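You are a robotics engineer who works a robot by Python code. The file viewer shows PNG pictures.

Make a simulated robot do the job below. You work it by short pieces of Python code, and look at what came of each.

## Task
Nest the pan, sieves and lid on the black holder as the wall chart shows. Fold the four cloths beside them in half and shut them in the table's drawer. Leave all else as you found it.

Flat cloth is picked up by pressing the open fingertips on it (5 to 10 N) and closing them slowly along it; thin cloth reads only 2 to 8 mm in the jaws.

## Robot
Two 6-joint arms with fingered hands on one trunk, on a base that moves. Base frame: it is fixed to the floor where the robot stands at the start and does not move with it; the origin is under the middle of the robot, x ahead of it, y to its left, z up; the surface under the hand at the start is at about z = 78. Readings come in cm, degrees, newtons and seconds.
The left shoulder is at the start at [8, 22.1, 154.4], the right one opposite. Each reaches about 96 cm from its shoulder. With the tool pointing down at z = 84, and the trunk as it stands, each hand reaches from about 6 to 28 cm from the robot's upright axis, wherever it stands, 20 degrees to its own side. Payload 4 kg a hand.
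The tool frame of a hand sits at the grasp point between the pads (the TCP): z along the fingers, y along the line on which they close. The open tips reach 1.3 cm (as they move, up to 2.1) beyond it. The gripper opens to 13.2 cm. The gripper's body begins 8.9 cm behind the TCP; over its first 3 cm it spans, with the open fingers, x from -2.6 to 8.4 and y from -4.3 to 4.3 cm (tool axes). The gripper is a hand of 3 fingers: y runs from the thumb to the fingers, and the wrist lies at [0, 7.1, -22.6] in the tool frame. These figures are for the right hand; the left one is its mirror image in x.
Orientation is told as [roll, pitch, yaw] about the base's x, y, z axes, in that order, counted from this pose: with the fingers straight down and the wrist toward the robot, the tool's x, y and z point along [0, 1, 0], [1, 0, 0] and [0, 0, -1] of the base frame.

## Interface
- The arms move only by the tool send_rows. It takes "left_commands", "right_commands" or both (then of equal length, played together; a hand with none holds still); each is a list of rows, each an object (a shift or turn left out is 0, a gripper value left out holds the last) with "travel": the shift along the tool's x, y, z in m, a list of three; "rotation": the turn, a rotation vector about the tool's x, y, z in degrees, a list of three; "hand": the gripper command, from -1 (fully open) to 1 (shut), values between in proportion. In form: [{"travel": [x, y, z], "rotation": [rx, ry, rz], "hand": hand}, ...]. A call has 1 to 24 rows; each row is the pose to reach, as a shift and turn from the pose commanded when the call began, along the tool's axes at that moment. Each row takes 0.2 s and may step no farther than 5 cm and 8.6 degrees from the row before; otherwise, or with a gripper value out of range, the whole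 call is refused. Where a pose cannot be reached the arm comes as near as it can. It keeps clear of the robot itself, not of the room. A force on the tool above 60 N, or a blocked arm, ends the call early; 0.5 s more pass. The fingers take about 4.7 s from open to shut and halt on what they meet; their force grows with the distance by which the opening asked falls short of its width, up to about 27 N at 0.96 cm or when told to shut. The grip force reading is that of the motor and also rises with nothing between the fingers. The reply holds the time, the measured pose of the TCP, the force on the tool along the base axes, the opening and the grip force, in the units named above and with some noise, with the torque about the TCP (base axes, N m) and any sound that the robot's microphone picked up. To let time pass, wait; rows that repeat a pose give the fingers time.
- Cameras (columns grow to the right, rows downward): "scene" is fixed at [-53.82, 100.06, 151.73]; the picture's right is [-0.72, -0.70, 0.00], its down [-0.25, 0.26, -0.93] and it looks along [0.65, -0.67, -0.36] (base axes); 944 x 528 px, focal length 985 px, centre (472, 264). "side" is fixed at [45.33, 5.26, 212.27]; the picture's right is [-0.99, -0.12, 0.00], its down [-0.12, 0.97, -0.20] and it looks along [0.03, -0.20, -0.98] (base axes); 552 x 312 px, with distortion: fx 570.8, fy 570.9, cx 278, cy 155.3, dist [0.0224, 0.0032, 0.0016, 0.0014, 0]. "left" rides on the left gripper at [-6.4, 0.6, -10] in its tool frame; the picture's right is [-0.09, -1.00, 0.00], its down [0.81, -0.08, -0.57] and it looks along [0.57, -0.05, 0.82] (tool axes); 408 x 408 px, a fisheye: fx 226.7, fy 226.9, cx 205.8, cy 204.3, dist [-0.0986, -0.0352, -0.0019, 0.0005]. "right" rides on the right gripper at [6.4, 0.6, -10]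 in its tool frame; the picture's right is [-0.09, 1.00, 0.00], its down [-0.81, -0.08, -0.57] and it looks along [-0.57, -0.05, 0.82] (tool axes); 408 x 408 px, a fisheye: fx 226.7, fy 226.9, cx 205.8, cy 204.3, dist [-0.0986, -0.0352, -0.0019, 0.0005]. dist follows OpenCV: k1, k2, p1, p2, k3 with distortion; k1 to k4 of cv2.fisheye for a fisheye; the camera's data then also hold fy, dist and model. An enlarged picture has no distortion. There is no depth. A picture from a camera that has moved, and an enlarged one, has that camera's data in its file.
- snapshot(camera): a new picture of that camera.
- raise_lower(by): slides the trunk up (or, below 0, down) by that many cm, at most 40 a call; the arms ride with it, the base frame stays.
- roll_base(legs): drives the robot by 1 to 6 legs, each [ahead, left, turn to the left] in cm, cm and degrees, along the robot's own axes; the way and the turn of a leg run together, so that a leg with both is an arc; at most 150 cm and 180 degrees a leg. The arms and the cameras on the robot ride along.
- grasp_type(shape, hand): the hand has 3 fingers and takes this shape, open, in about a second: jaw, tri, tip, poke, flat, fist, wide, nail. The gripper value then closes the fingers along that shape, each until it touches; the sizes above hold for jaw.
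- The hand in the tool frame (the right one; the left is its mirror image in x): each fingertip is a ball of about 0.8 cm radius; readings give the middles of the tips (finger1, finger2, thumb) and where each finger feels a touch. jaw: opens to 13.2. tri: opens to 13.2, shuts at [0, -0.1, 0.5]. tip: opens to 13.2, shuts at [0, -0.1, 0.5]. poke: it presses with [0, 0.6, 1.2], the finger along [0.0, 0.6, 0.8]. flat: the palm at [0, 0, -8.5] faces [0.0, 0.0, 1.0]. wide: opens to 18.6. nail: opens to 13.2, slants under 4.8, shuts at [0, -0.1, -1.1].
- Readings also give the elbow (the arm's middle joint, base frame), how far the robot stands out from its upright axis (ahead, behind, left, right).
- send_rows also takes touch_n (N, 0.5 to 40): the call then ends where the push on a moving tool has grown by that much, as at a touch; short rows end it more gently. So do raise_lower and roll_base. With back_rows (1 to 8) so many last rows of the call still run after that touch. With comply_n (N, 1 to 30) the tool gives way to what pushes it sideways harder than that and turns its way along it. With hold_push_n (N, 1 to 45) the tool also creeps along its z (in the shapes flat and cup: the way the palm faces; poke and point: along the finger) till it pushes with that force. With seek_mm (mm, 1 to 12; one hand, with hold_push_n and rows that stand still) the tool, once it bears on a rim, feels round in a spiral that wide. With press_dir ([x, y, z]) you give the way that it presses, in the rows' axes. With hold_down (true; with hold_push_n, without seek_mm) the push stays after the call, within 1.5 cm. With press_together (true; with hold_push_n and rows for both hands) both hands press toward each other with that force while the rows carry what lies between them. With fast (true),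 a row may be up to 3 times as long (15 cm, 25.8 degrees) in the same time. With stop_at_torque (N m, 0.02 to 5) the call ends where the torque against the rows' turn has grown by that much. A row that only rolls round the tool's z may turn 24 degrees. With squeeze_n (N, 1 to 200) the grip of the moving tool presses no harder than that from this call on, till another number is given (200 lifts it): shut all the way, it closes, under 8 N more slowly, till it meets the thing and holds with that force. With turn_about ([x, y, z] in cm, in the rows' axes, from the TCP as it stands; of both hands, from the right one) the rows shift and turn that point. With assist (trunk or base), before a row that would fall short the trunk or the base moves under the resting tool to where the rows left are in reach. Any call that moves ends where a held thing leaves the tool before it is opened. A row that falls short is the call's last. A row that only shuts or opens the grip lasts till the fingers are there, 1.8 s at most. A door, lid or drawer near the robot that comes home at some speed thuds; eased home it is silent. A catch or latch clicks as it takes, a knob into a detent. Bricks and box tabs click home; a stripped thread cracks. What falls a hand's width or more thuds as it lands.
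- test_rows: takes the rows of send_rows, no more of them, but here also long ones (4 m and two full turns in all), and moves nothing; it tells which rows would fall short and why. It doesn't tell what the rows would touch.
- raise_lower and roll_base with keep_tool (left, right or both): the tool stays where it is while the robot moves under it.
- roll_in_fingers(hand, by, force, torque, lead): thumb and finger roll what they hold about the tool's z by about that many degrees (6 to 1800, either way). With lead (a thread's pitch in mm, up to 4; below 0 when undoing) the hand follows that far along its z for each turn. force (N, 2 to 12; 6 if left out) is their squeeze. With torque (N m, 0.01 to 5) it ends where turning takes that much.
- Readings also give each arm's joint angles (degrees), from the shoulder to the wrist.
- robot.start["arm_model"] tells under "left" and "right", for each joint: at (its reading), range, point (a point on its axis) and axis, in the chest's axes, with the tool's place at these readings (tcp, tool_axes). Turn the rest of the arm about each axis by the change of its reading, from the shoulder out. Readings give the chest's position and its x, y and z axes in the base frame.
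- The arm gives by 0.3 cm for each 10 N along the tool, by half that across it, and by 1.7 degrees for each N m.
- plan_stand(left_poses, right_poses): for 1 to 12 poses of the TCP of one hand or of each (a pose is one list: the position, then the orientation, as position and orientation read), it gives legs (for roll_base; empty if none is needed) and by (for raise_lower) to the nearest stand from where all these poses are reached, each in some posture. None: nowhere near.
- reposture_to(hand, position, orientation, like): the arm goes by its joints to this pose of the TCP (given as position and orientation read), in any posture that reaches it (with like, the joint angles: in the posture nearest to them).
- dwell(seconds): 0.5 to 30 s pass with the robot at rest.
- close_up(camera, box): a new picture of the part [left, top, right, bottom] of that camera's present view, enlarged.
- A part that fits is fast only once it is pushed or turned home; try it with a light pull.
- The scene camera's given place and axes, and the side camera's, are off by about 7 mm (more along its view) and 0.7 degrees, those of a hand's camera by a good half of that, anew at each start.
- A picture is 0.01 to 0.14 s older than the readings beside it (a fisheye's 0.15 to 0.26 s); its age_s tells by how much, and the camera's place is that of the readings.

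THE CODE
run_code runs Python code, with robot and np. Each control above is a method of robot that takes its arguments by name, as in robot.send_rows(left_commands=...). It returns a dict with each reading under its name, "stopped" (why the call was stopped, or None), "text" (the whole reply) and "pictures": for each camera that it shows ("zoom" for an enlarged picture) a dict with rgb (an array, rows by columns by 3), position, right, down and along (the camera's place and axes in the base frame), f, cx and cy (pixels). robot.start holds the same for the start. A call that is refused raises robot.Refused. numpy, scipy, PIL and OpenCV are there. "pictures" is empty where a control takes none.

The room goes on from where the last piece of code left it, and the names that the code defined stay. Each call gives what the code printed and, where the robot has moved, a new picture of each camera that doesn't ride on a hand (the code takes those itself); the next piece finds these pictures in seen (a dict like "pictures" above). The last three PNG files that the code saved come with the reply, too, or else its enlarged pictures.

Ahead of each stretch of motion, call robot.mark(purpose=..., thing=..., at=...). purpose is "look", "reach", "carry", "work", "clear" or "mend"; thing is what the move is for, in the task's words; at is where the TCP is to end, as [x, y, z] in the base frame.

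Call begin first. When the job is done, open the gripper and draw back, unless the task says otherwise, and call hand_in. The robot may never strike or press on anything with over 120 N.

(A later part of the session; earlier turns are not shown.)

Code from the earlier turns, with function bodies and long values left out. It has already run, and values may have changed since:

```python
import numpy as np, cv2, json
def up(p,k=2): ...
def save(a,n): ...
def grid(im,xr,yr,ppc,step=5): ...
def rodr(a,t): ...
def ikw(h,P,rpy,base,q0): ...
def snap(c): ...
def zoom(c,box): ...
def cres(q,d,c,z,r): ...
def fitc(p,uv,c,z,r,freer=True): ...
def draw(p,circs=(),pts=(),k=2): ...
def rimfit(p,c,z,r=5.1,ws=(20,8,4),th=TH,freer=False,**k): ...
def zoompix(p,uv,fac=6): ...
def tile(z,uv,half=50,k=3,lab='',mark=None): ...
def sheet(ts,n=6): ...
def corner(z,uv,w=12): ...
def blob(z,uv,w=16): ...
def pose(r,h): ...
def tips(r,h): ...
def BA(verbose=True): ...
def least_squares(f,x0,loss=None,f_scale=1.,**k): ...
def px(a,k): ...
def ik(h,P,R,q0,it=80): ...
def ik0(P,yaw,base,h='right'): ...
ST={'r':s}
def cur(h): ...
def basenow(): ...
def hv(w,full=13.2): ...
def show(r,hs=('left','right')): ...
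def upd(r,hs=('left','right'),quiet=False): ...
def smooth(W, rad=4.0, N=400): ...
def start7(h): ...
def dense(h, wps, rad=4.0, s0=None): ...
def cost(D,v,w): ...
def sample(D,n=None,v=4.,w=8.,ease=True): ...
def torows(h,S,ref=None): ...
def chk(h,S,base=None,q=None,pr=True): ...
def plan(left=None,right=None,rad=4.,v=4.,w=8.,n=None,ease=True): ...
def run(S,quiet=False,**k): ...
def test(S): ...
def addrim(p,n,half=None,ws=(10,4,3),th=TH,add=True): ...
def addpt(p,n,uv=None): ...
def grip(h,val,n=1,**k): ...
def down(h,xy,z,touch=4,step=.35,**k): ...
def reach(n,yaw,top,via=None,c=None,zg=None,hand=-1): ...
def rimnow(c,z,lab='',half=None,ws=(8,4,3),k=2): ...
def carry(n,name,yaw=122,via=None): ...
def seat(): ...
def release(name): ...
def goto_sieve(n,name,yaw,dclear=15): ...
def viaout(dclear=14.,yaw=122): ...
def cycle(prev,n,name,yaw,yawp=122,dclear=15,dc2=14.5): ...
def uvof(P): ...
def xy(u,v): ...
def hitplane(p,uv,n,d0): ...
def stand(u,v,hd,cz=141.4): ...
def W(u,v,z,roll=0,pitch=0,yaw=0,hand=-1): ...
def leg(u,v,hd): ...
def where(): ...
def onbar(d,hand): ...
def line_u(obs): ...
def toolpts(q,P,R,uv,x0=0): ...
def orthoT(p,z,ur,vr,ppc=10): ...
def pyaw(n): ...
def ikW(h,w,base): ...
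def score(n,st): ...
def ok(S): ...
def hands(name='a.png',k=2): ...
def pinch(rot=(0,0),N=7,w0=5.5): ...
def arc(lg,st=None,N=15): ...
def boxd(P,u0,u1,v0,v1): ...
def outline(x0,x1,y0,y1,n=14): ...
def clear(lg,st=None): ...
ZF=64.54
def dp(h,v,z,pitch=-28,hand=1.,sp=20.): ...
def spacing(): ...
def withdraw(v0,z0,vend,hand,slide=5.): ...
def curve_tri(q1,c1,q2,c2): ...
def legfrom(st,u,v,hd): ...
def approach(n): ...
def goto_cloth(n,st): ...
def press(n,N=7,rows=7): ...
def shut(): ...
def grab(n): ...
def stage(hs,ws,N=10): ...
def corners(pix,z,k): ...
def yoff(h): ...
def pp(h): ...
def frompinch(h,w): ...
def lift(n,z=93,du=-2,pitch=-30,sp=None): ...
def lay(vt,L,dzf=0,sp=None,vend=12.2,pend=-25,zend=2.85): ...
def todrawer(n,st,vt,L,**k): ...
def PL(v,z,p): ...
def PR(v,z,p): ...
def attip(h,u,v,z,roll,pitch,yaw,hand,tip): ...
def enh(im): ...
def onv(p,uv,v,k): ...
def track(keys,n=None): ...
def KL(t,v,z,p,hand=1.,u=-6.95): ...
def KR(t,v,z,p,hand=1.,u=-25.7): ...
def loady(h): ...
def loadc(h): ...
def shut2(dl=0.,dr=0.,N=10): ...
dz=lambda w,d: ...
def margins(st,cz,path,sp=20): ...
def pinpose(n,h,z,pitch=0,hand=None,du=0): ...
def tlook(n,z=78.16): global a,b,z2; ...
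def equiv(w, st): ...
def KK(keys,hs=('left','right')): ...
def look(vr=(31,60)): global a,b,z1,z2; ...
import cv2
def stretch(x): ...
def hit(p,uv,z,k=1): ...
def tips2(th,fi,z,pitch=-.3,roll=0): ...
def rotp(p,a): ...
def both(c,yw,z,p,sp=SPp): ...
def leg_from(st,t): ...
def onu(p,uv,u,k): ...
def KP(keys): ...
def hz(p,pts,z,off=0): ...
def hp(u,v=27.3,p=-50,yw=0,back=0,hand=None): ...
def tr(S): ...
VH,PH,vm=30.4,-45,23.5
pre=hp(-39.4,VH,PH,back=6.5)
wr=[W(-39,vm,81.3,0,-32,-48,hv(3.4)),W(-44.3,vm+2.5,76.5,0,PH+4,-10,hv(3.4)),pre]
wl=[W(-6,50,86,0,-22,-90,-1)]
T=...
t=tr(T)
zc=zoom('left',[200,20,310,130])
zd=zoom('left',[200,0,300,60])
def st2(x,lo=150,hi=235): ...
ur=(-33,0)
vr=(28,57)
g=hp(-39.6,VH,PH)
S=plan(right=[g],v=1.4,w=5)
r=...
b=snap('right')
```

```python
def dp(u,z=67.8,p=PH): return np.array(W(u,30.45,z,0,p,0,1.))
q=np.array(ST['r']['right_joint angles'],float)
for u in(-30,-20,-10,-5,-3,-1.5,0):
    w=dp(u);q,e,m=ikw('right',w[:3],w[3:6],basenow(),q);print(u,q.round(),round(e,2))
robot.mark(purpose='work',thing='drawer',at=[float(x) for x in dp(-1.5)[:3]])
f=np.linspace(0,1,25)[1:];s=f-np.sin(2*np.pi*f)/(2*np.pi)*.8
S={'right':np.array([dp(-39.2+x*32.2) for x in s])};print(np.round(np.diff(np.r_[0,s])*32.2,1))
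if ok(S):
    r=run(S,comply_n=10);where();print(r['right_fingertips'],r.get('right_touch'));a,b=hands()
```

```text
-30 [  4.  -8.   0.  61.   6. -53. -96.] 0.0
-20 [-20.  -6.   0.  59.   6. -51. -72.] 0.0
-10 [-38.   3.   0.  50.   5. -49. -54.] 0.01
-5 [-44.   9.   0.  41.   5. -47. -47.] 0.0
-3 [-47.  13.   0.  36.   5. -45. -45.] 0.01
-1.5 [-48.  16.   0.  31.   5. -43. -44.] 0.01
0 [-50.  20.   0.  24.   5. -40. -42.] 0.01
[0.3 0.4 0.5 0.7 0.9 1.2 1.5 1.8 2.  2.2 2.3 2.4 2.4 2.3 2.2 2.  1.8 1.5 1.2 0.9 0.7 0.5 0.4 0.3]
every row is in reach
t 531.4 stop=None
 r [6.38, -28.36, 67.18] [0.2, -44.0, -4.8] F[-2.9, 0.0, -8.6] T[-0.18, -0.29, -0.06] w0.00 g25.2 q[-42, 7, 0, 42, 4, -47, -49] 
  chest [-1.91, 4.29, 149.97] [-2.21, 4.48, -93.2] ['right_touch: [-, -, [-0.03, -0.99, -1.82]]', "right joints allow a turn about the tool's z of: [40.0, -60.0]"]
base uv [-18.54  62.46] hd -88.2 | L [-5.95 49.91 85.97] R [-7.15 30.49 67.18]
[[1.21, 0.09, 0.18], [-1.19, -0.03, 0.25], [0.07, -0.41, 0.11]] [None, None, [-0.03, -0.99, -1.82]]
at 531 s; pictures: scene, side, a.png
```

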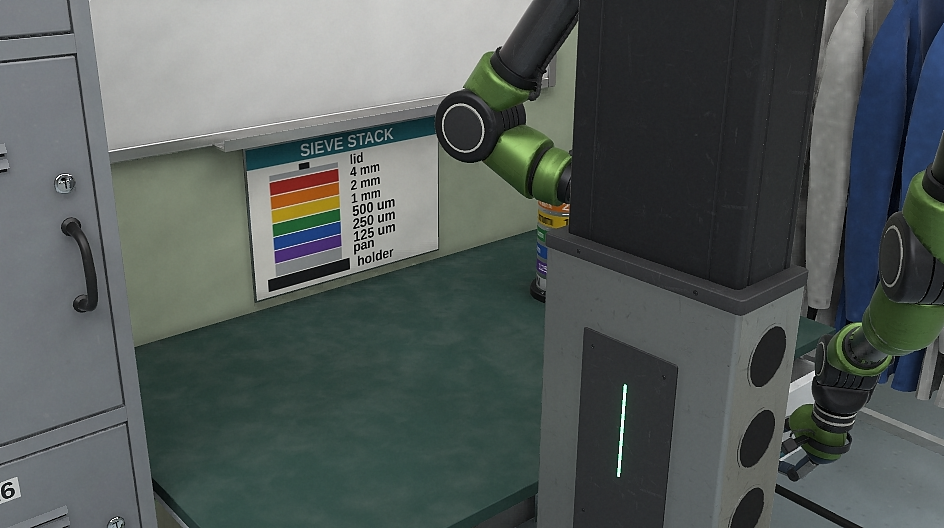

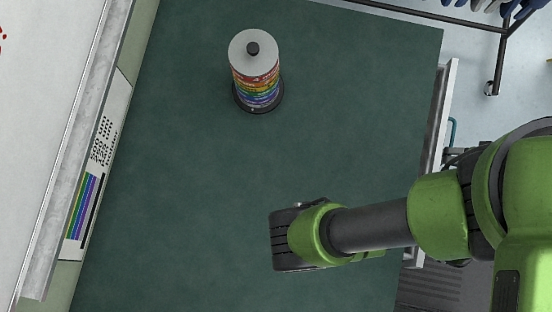

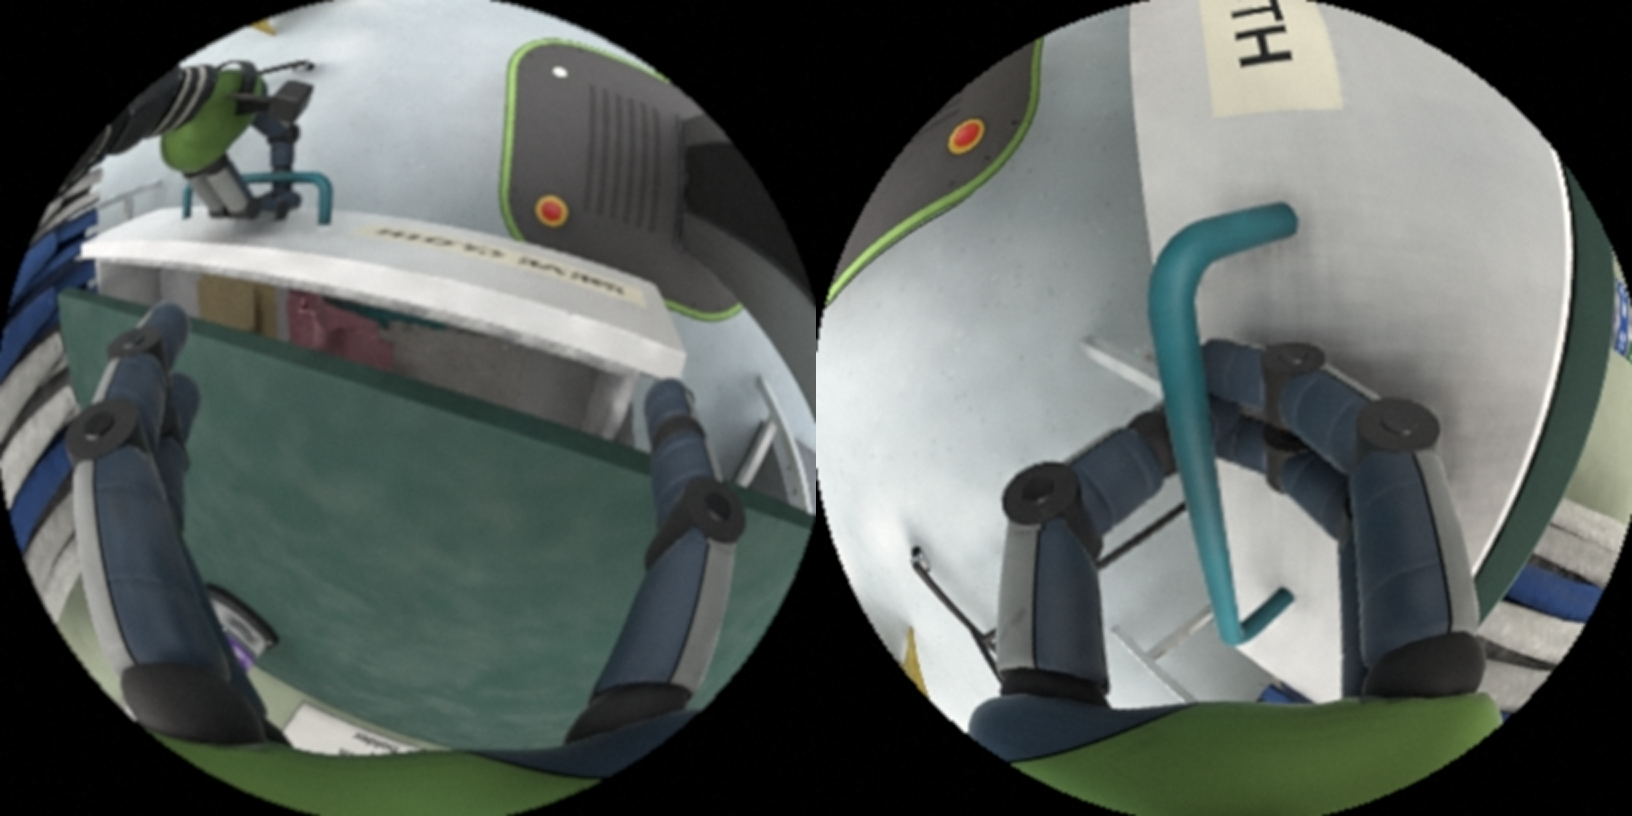

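```python
r=upd(robot.raise_lower(by=-2.5,keep_tool='right'));where()
w0=start7('right');u0,v0,z0=uvof(w0[:3])[0]
S={'right':np.array([W(u,v0,z0,0,-44,0,1.) for u in np.linspace(u0,0.4,16)[1:]])};chk('right',S['right'])
r=run(S,touch_n=12);where();print(r['text']);a,b=hands()
```

```text
t 532.7 stop=None
 l [9.27, -9.14, 83.51] [-0.3, -22.0, -94.8] F[0.3, 0.8, 1.2] T[-0.09, 0.04, 0.04] w13.18 g0.1 q[-74, -42, 0, 122, 17, -85, 70]
 r [6.38, -28.38, 67.18] [0.2, -43.9, -4.8] F[-1.9, 0.9, -8.2] T[-0.16, -0.21, -0.07] w0.00 g24.6 q[-42, 3, 0, 54, 4, -54, -49] 
  chest [-1.91, 4.29, 147.46] [-2.21, 4.49, -93.2] ['right_touch: [-, -, [0.01, -0.99, -1.87]]']
base uv [-18.54  62.47] hd -88.2 | L [-5.93 49.88 83.51] R [-7.15 30.47 67.18]
right margins [51, 50, 49, 49, 48, 47, 46, 45, 44, 43, 41, 40, 39, 38, 36] [-50.  14.   0.  38.   3. -49. -40.]
t 536.2 stop=stopped in row 15 (right hand): the force on the tool changed by as much as was asked; the commanded pose now lies on the row's line, as far along as the tool got
 r [12.52, -28.88, 67.1] [-0.1, -44.2, -5.1] F[-4.3, 2.0, -0.7] T[-0.24, -0.24, -0.15] w0.00 g24.9 q[-49, 12, 0, 42, 3, -50, -41] 
  chest [-1.78, 4.34, 147.47] [-2.19, 4.49, -93.2] ['right_touch: [[1.06, 2.43, -0.32], [-1.22, 2.43, -0.42], [-0.03, -1.17, -2.01]]', "right joints allow a turn about the tool's z of: [40.0, -70.0]", 'heard: thud', "stopped in row 15 (right hand): the force on the tool changed by as much as was asked; the commanded pose now lies on the row's line, as far along as the tool got"]
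base uv [-18.52  62.48] hd -88.2 | L [-5.85 49.92 83.46] R [-0.99 30.5  67.1 ]
time_s: 536.2
left_position: [9.35, -9.11, 83.46]
left_orientation: [-0.4, -22.0, -94.7]
left_contact_force: [-0.1, 0.4, 1.1]
left_ft_torque: [-0.04, -0.02, 0.03]
left_width: 13.18
left_grasp_force: 0.0
left_shape: jaw
left_fingertips: [[-1.16, 7.49, 0.52], [1.22, 7.42, 0.43], [-0.08, -7.53, 0.46]]
left_joint angles: [-73.7, -42.4, 0.0, 121.5, 17.1, -84.8, 69.6]
left_elbow: [41.5, 0.3, 117.2]
right_position: [12.52, -28.88, 67.1]
right_orientation: [-0.1, -44.2, -5.1]
right_contact_force: [-4.3, 2.0, -0.7]
right_ft_torque: [-0.24, -0.24, -0.15]
right_width: 0.0
right_grasp_force: 24.9
right_shape: jaw
right_fingertips: [[1.23, -0.05, 0.25], [-1.14, -0.09, 0.2], [0.07, -0.41, 0.11]]
right_touch: [[1.06, 2.43, -0.32], [-1.22, 2.43, -0.42], [-0.03, -1.17, -2.01]]
right_joint angles: [-49.0, 11.7, 0.0, 42.1, 3.4, -50.4, -41.2]
right_elbow: [-16.4, -10.1, 111.5]
right joints allow a turn about the tool's z of: [40.0, -70.0]
trunk travel left (down, up): [-72.7, 11.3]
robot x, y, heading: [-2.19, 4.49, -93.2]
stands out: [38.0, 29.0, 52.0, 32.0]
chest position: [-1.78, 4.34, 147.47]
chest axes: [[-0.057, -0.9984, -0.0009], [0.9984, -0.057, -0.0015], [0.0014, -0.001, 1.0]]
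heard: thud
stopped in row 15 (right hand): the force on the tool changed by as much as was asked; the commanded pose now lies on the row's line, as far along as the tool got
at 536 s; pictures: scene, side, a.png
```

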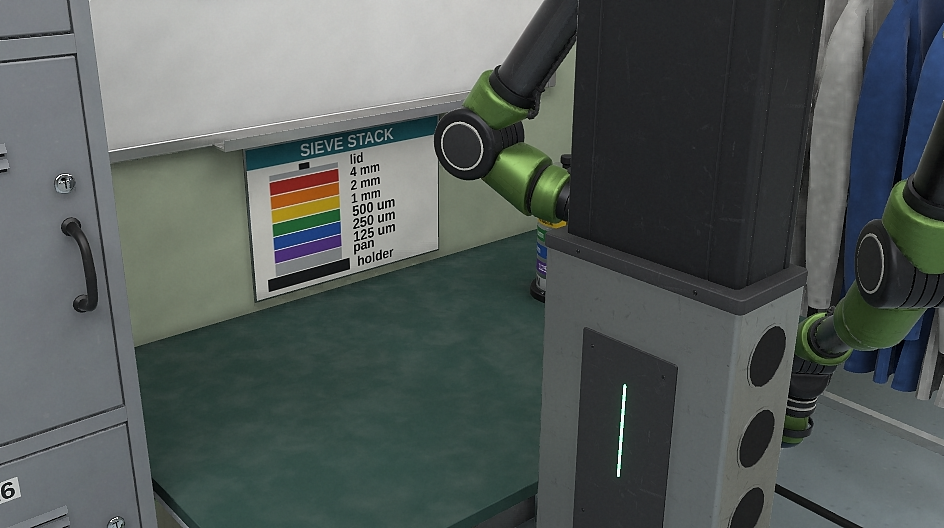

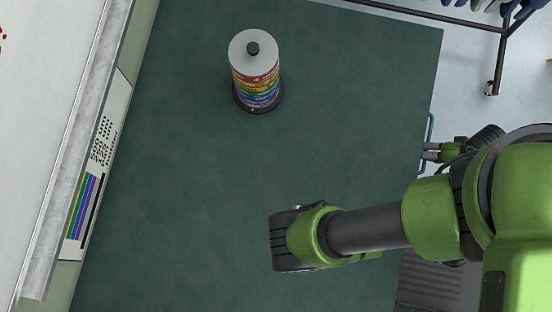

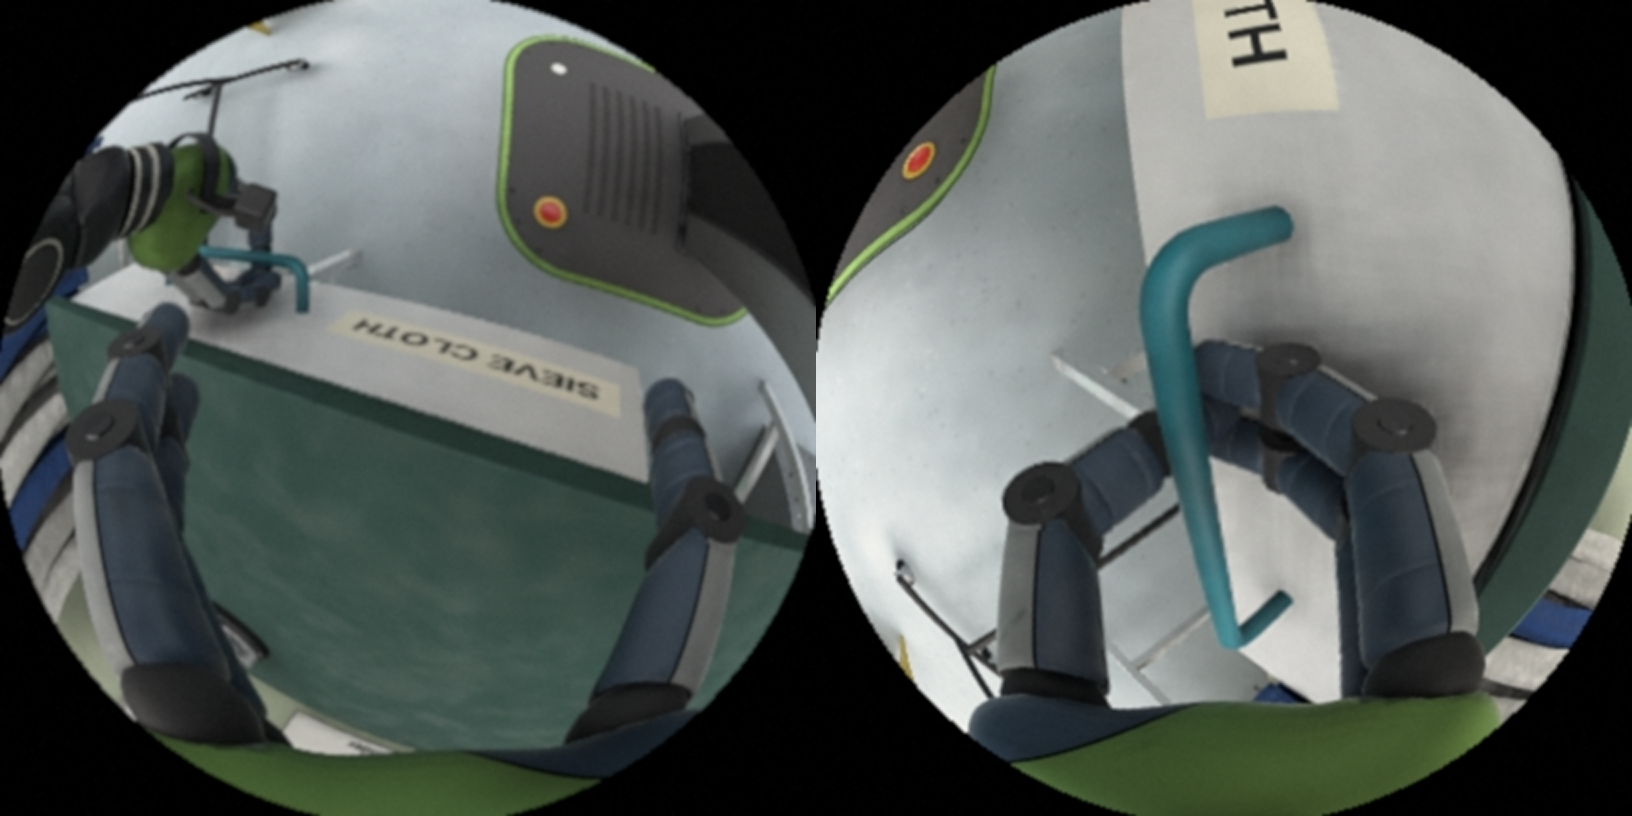

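```python
e=np.array(W(-17,31,80,0,-42,0,-1.))
robot.mark(purpose='clear',thing='drawer handle',at=[float(x) for x in e[:3]])
ks=[(3,W(-1.7,30.5,67.2,0,-44,0,hv(1.5))),(7,W(-2.75,30.5,67.5,0,-44,0,hv(3.3))),(9,W(-3.3,30.5,68.1,0,-44,0,hv(3.3))),(13,W(-7.3,30.5,72.1,0,-44,0,hv(3.6))),(20,e),(24,e)]
S=track({'right':ks})
if ok(S):
    r=run(S);where();print(r['text'].split('\n')[-3:],r['right_width']);a,b=hands()
    z1=zoom('side',[390,90,480,200]);save(up(z1,1.6),'b.png')
```

```text
right margins [40, 41, 42, 43, 44, 45, 46, 47, 49, 53, 56, 53, 50, 48, 45, 42, 39, 37, 35, 35, 35, 35, 35, 35] [-28. -16.   0.  98.   2. -80. -61.]
every row is in reach
t 541.1 stop=None
 r [-3.33, -27.04, 80.32] [-0.3, -41.9, -4.9] F[0.7, 1.6, -1.1] T[-0.22, -0.03, -0.14] w13.18 g0.1 q[-29, -16, 0, 98, 2, -81, -60] 
  chest [-1.94, 4.42, 147.47] [-2.21, 4.49, -93.2] ['left_mean force: [-0.15, 0.57, 1.16]', 'right_mean force: [0.42, 1.45, -0.65]', "right joints allow a turn about the tool's z of: [250.0, -80.0]"]
base uv [-18.54  62.47] hd -88.2 | L [-5.96 49.95 83.47] R [-16.93  30.96  80.32]
['stands out: [36.0, 29.0, 51.0, 32.0]', 'chest position: [-1.94, 4.42, 147.47]', 'chest axes: [[-0.0574, -0.9983, -0.0005], [0.9983, -0.0574, -0.0005], [0.0005, -0.0005, 1.0]]'] 13.18
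at 541 s; pictures: scene, side, a.png, b.png
```

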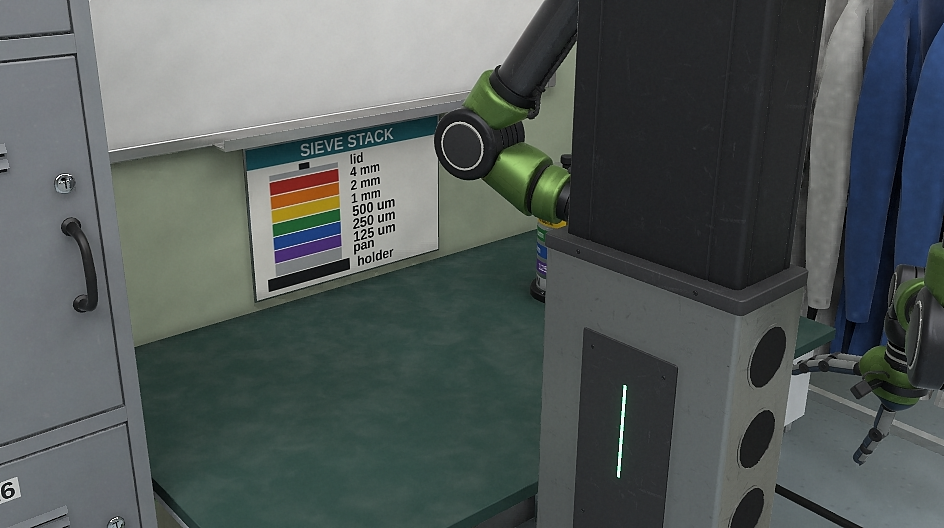

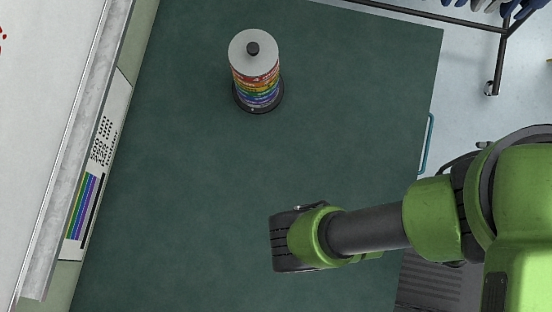

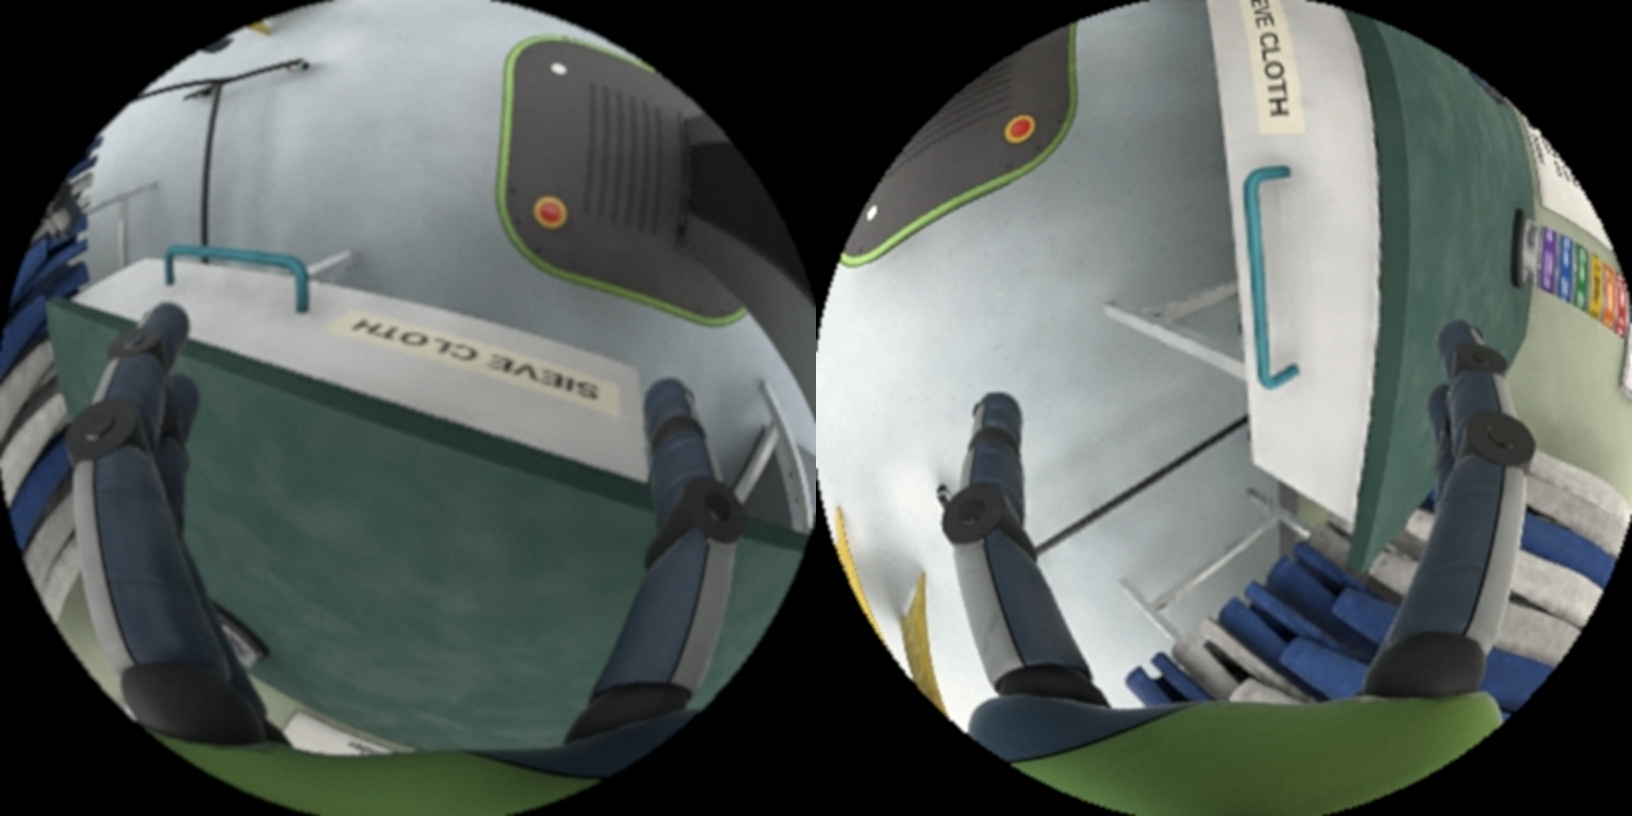

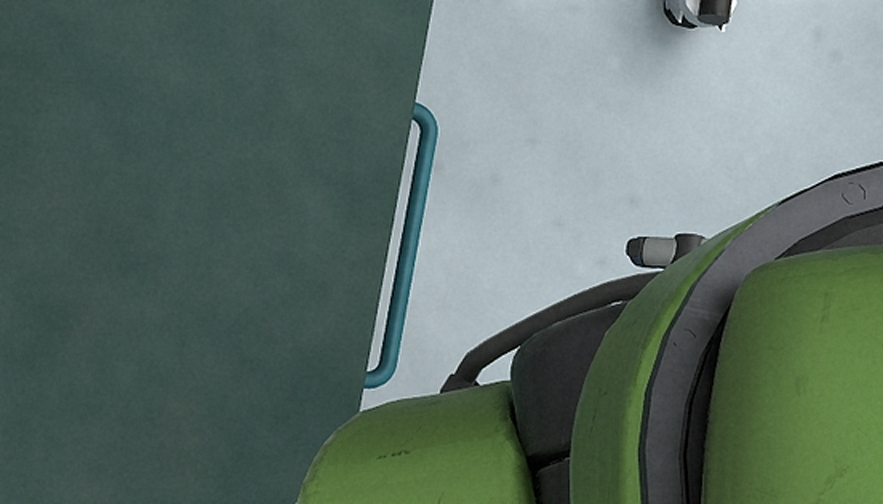

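```python
s0=robot.start['pictures']['side']['rgb'];s1=snap('side')['rgb']
crop=lambda x:cv2.resize(x[10:190,400:510],None,fx=5,fy=5,interpolation=cv2.INTER_CUBIC)
save(np.hstack([crop(s0),crop(s1)]),'a.png')
for nm,(y0,y1,x0,x1) in{'handle':(108,150,420,440),'corner':(18,45,425,455)}.items():
    A=cv2.cvtColor(s0[y0:y1,x0:x1],cv2.COLOR_RGB2GRAY).astype(np.float32);B=cv2.cvtColor(s1[y0:y1,x0:x1],cv2.COLOR_RGB2GRAY).astype(np.float32)
    M=np.eye(2,3,dtype=np.float32);print(nm,cv2.findTransformECC(A,B,M,cv2.MOTION_TRANSLATION)[1][:,2])
zs=zoom('side',[195,15,315,125]);zr=zoom('right',[330,80,408,180]);save(np.hstack([cv2.resize(zs['rgb'],(1240,700)),cv2.resize(np.ascontiguousarray(np.rot90(zr['rgb'])),(700,700))]),'b.png')
c0=robot.start['pictures']['scene']['rgb'];save(np.vstack([c0,snap('scene')['rgb']]),'c.png')
```

```text
handle [-1.5   7.89]
corner [-0.09  0.03]
at 541 s; pictures: a.png, b.png, c.png
```

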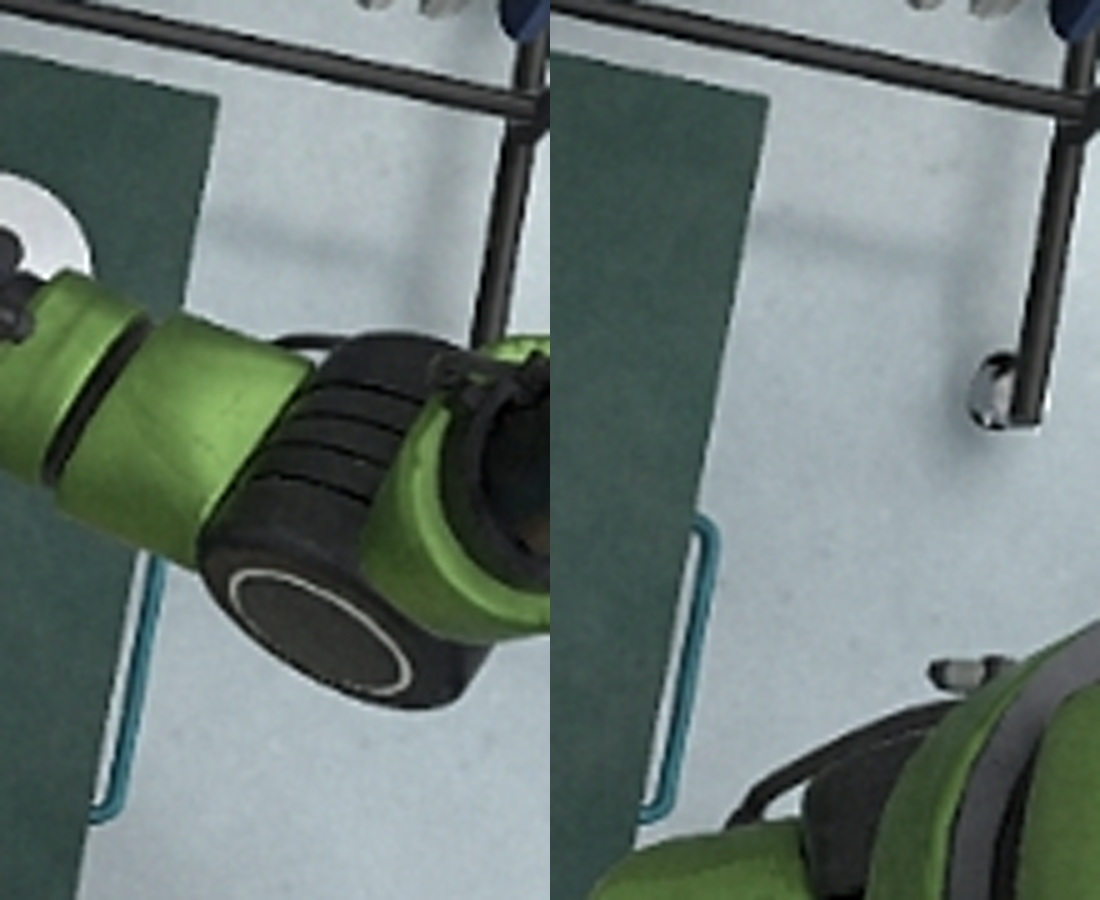

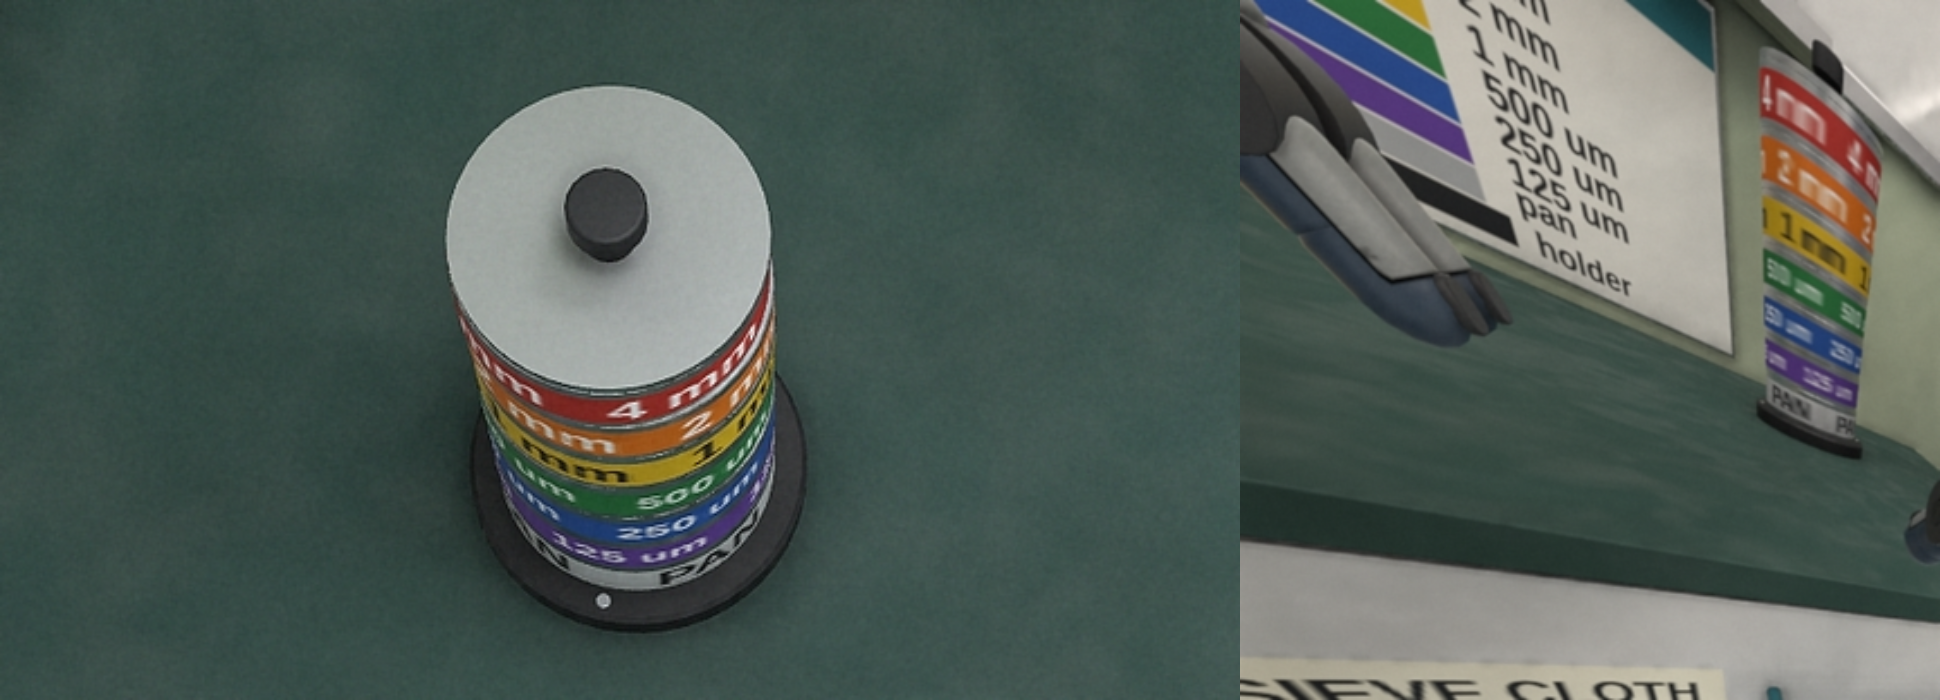

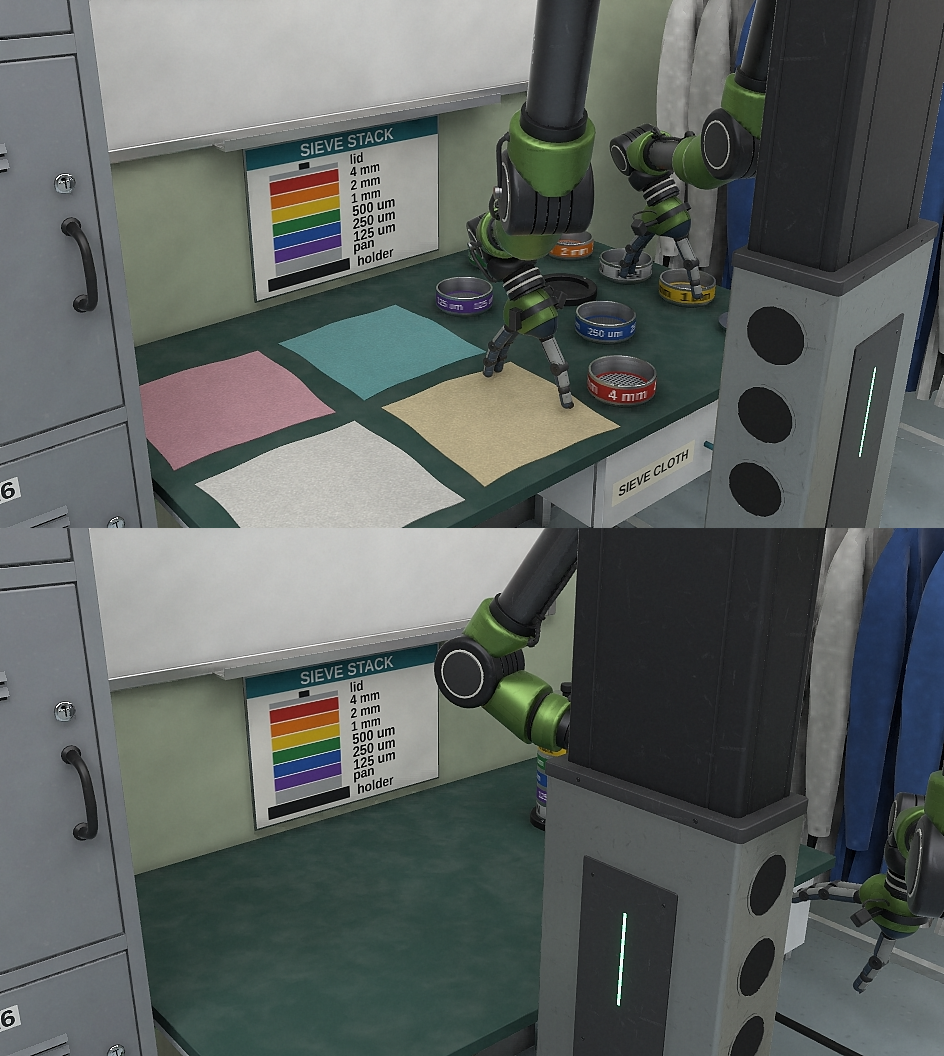

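Request:
hand_in()

```text
Handed in.
```

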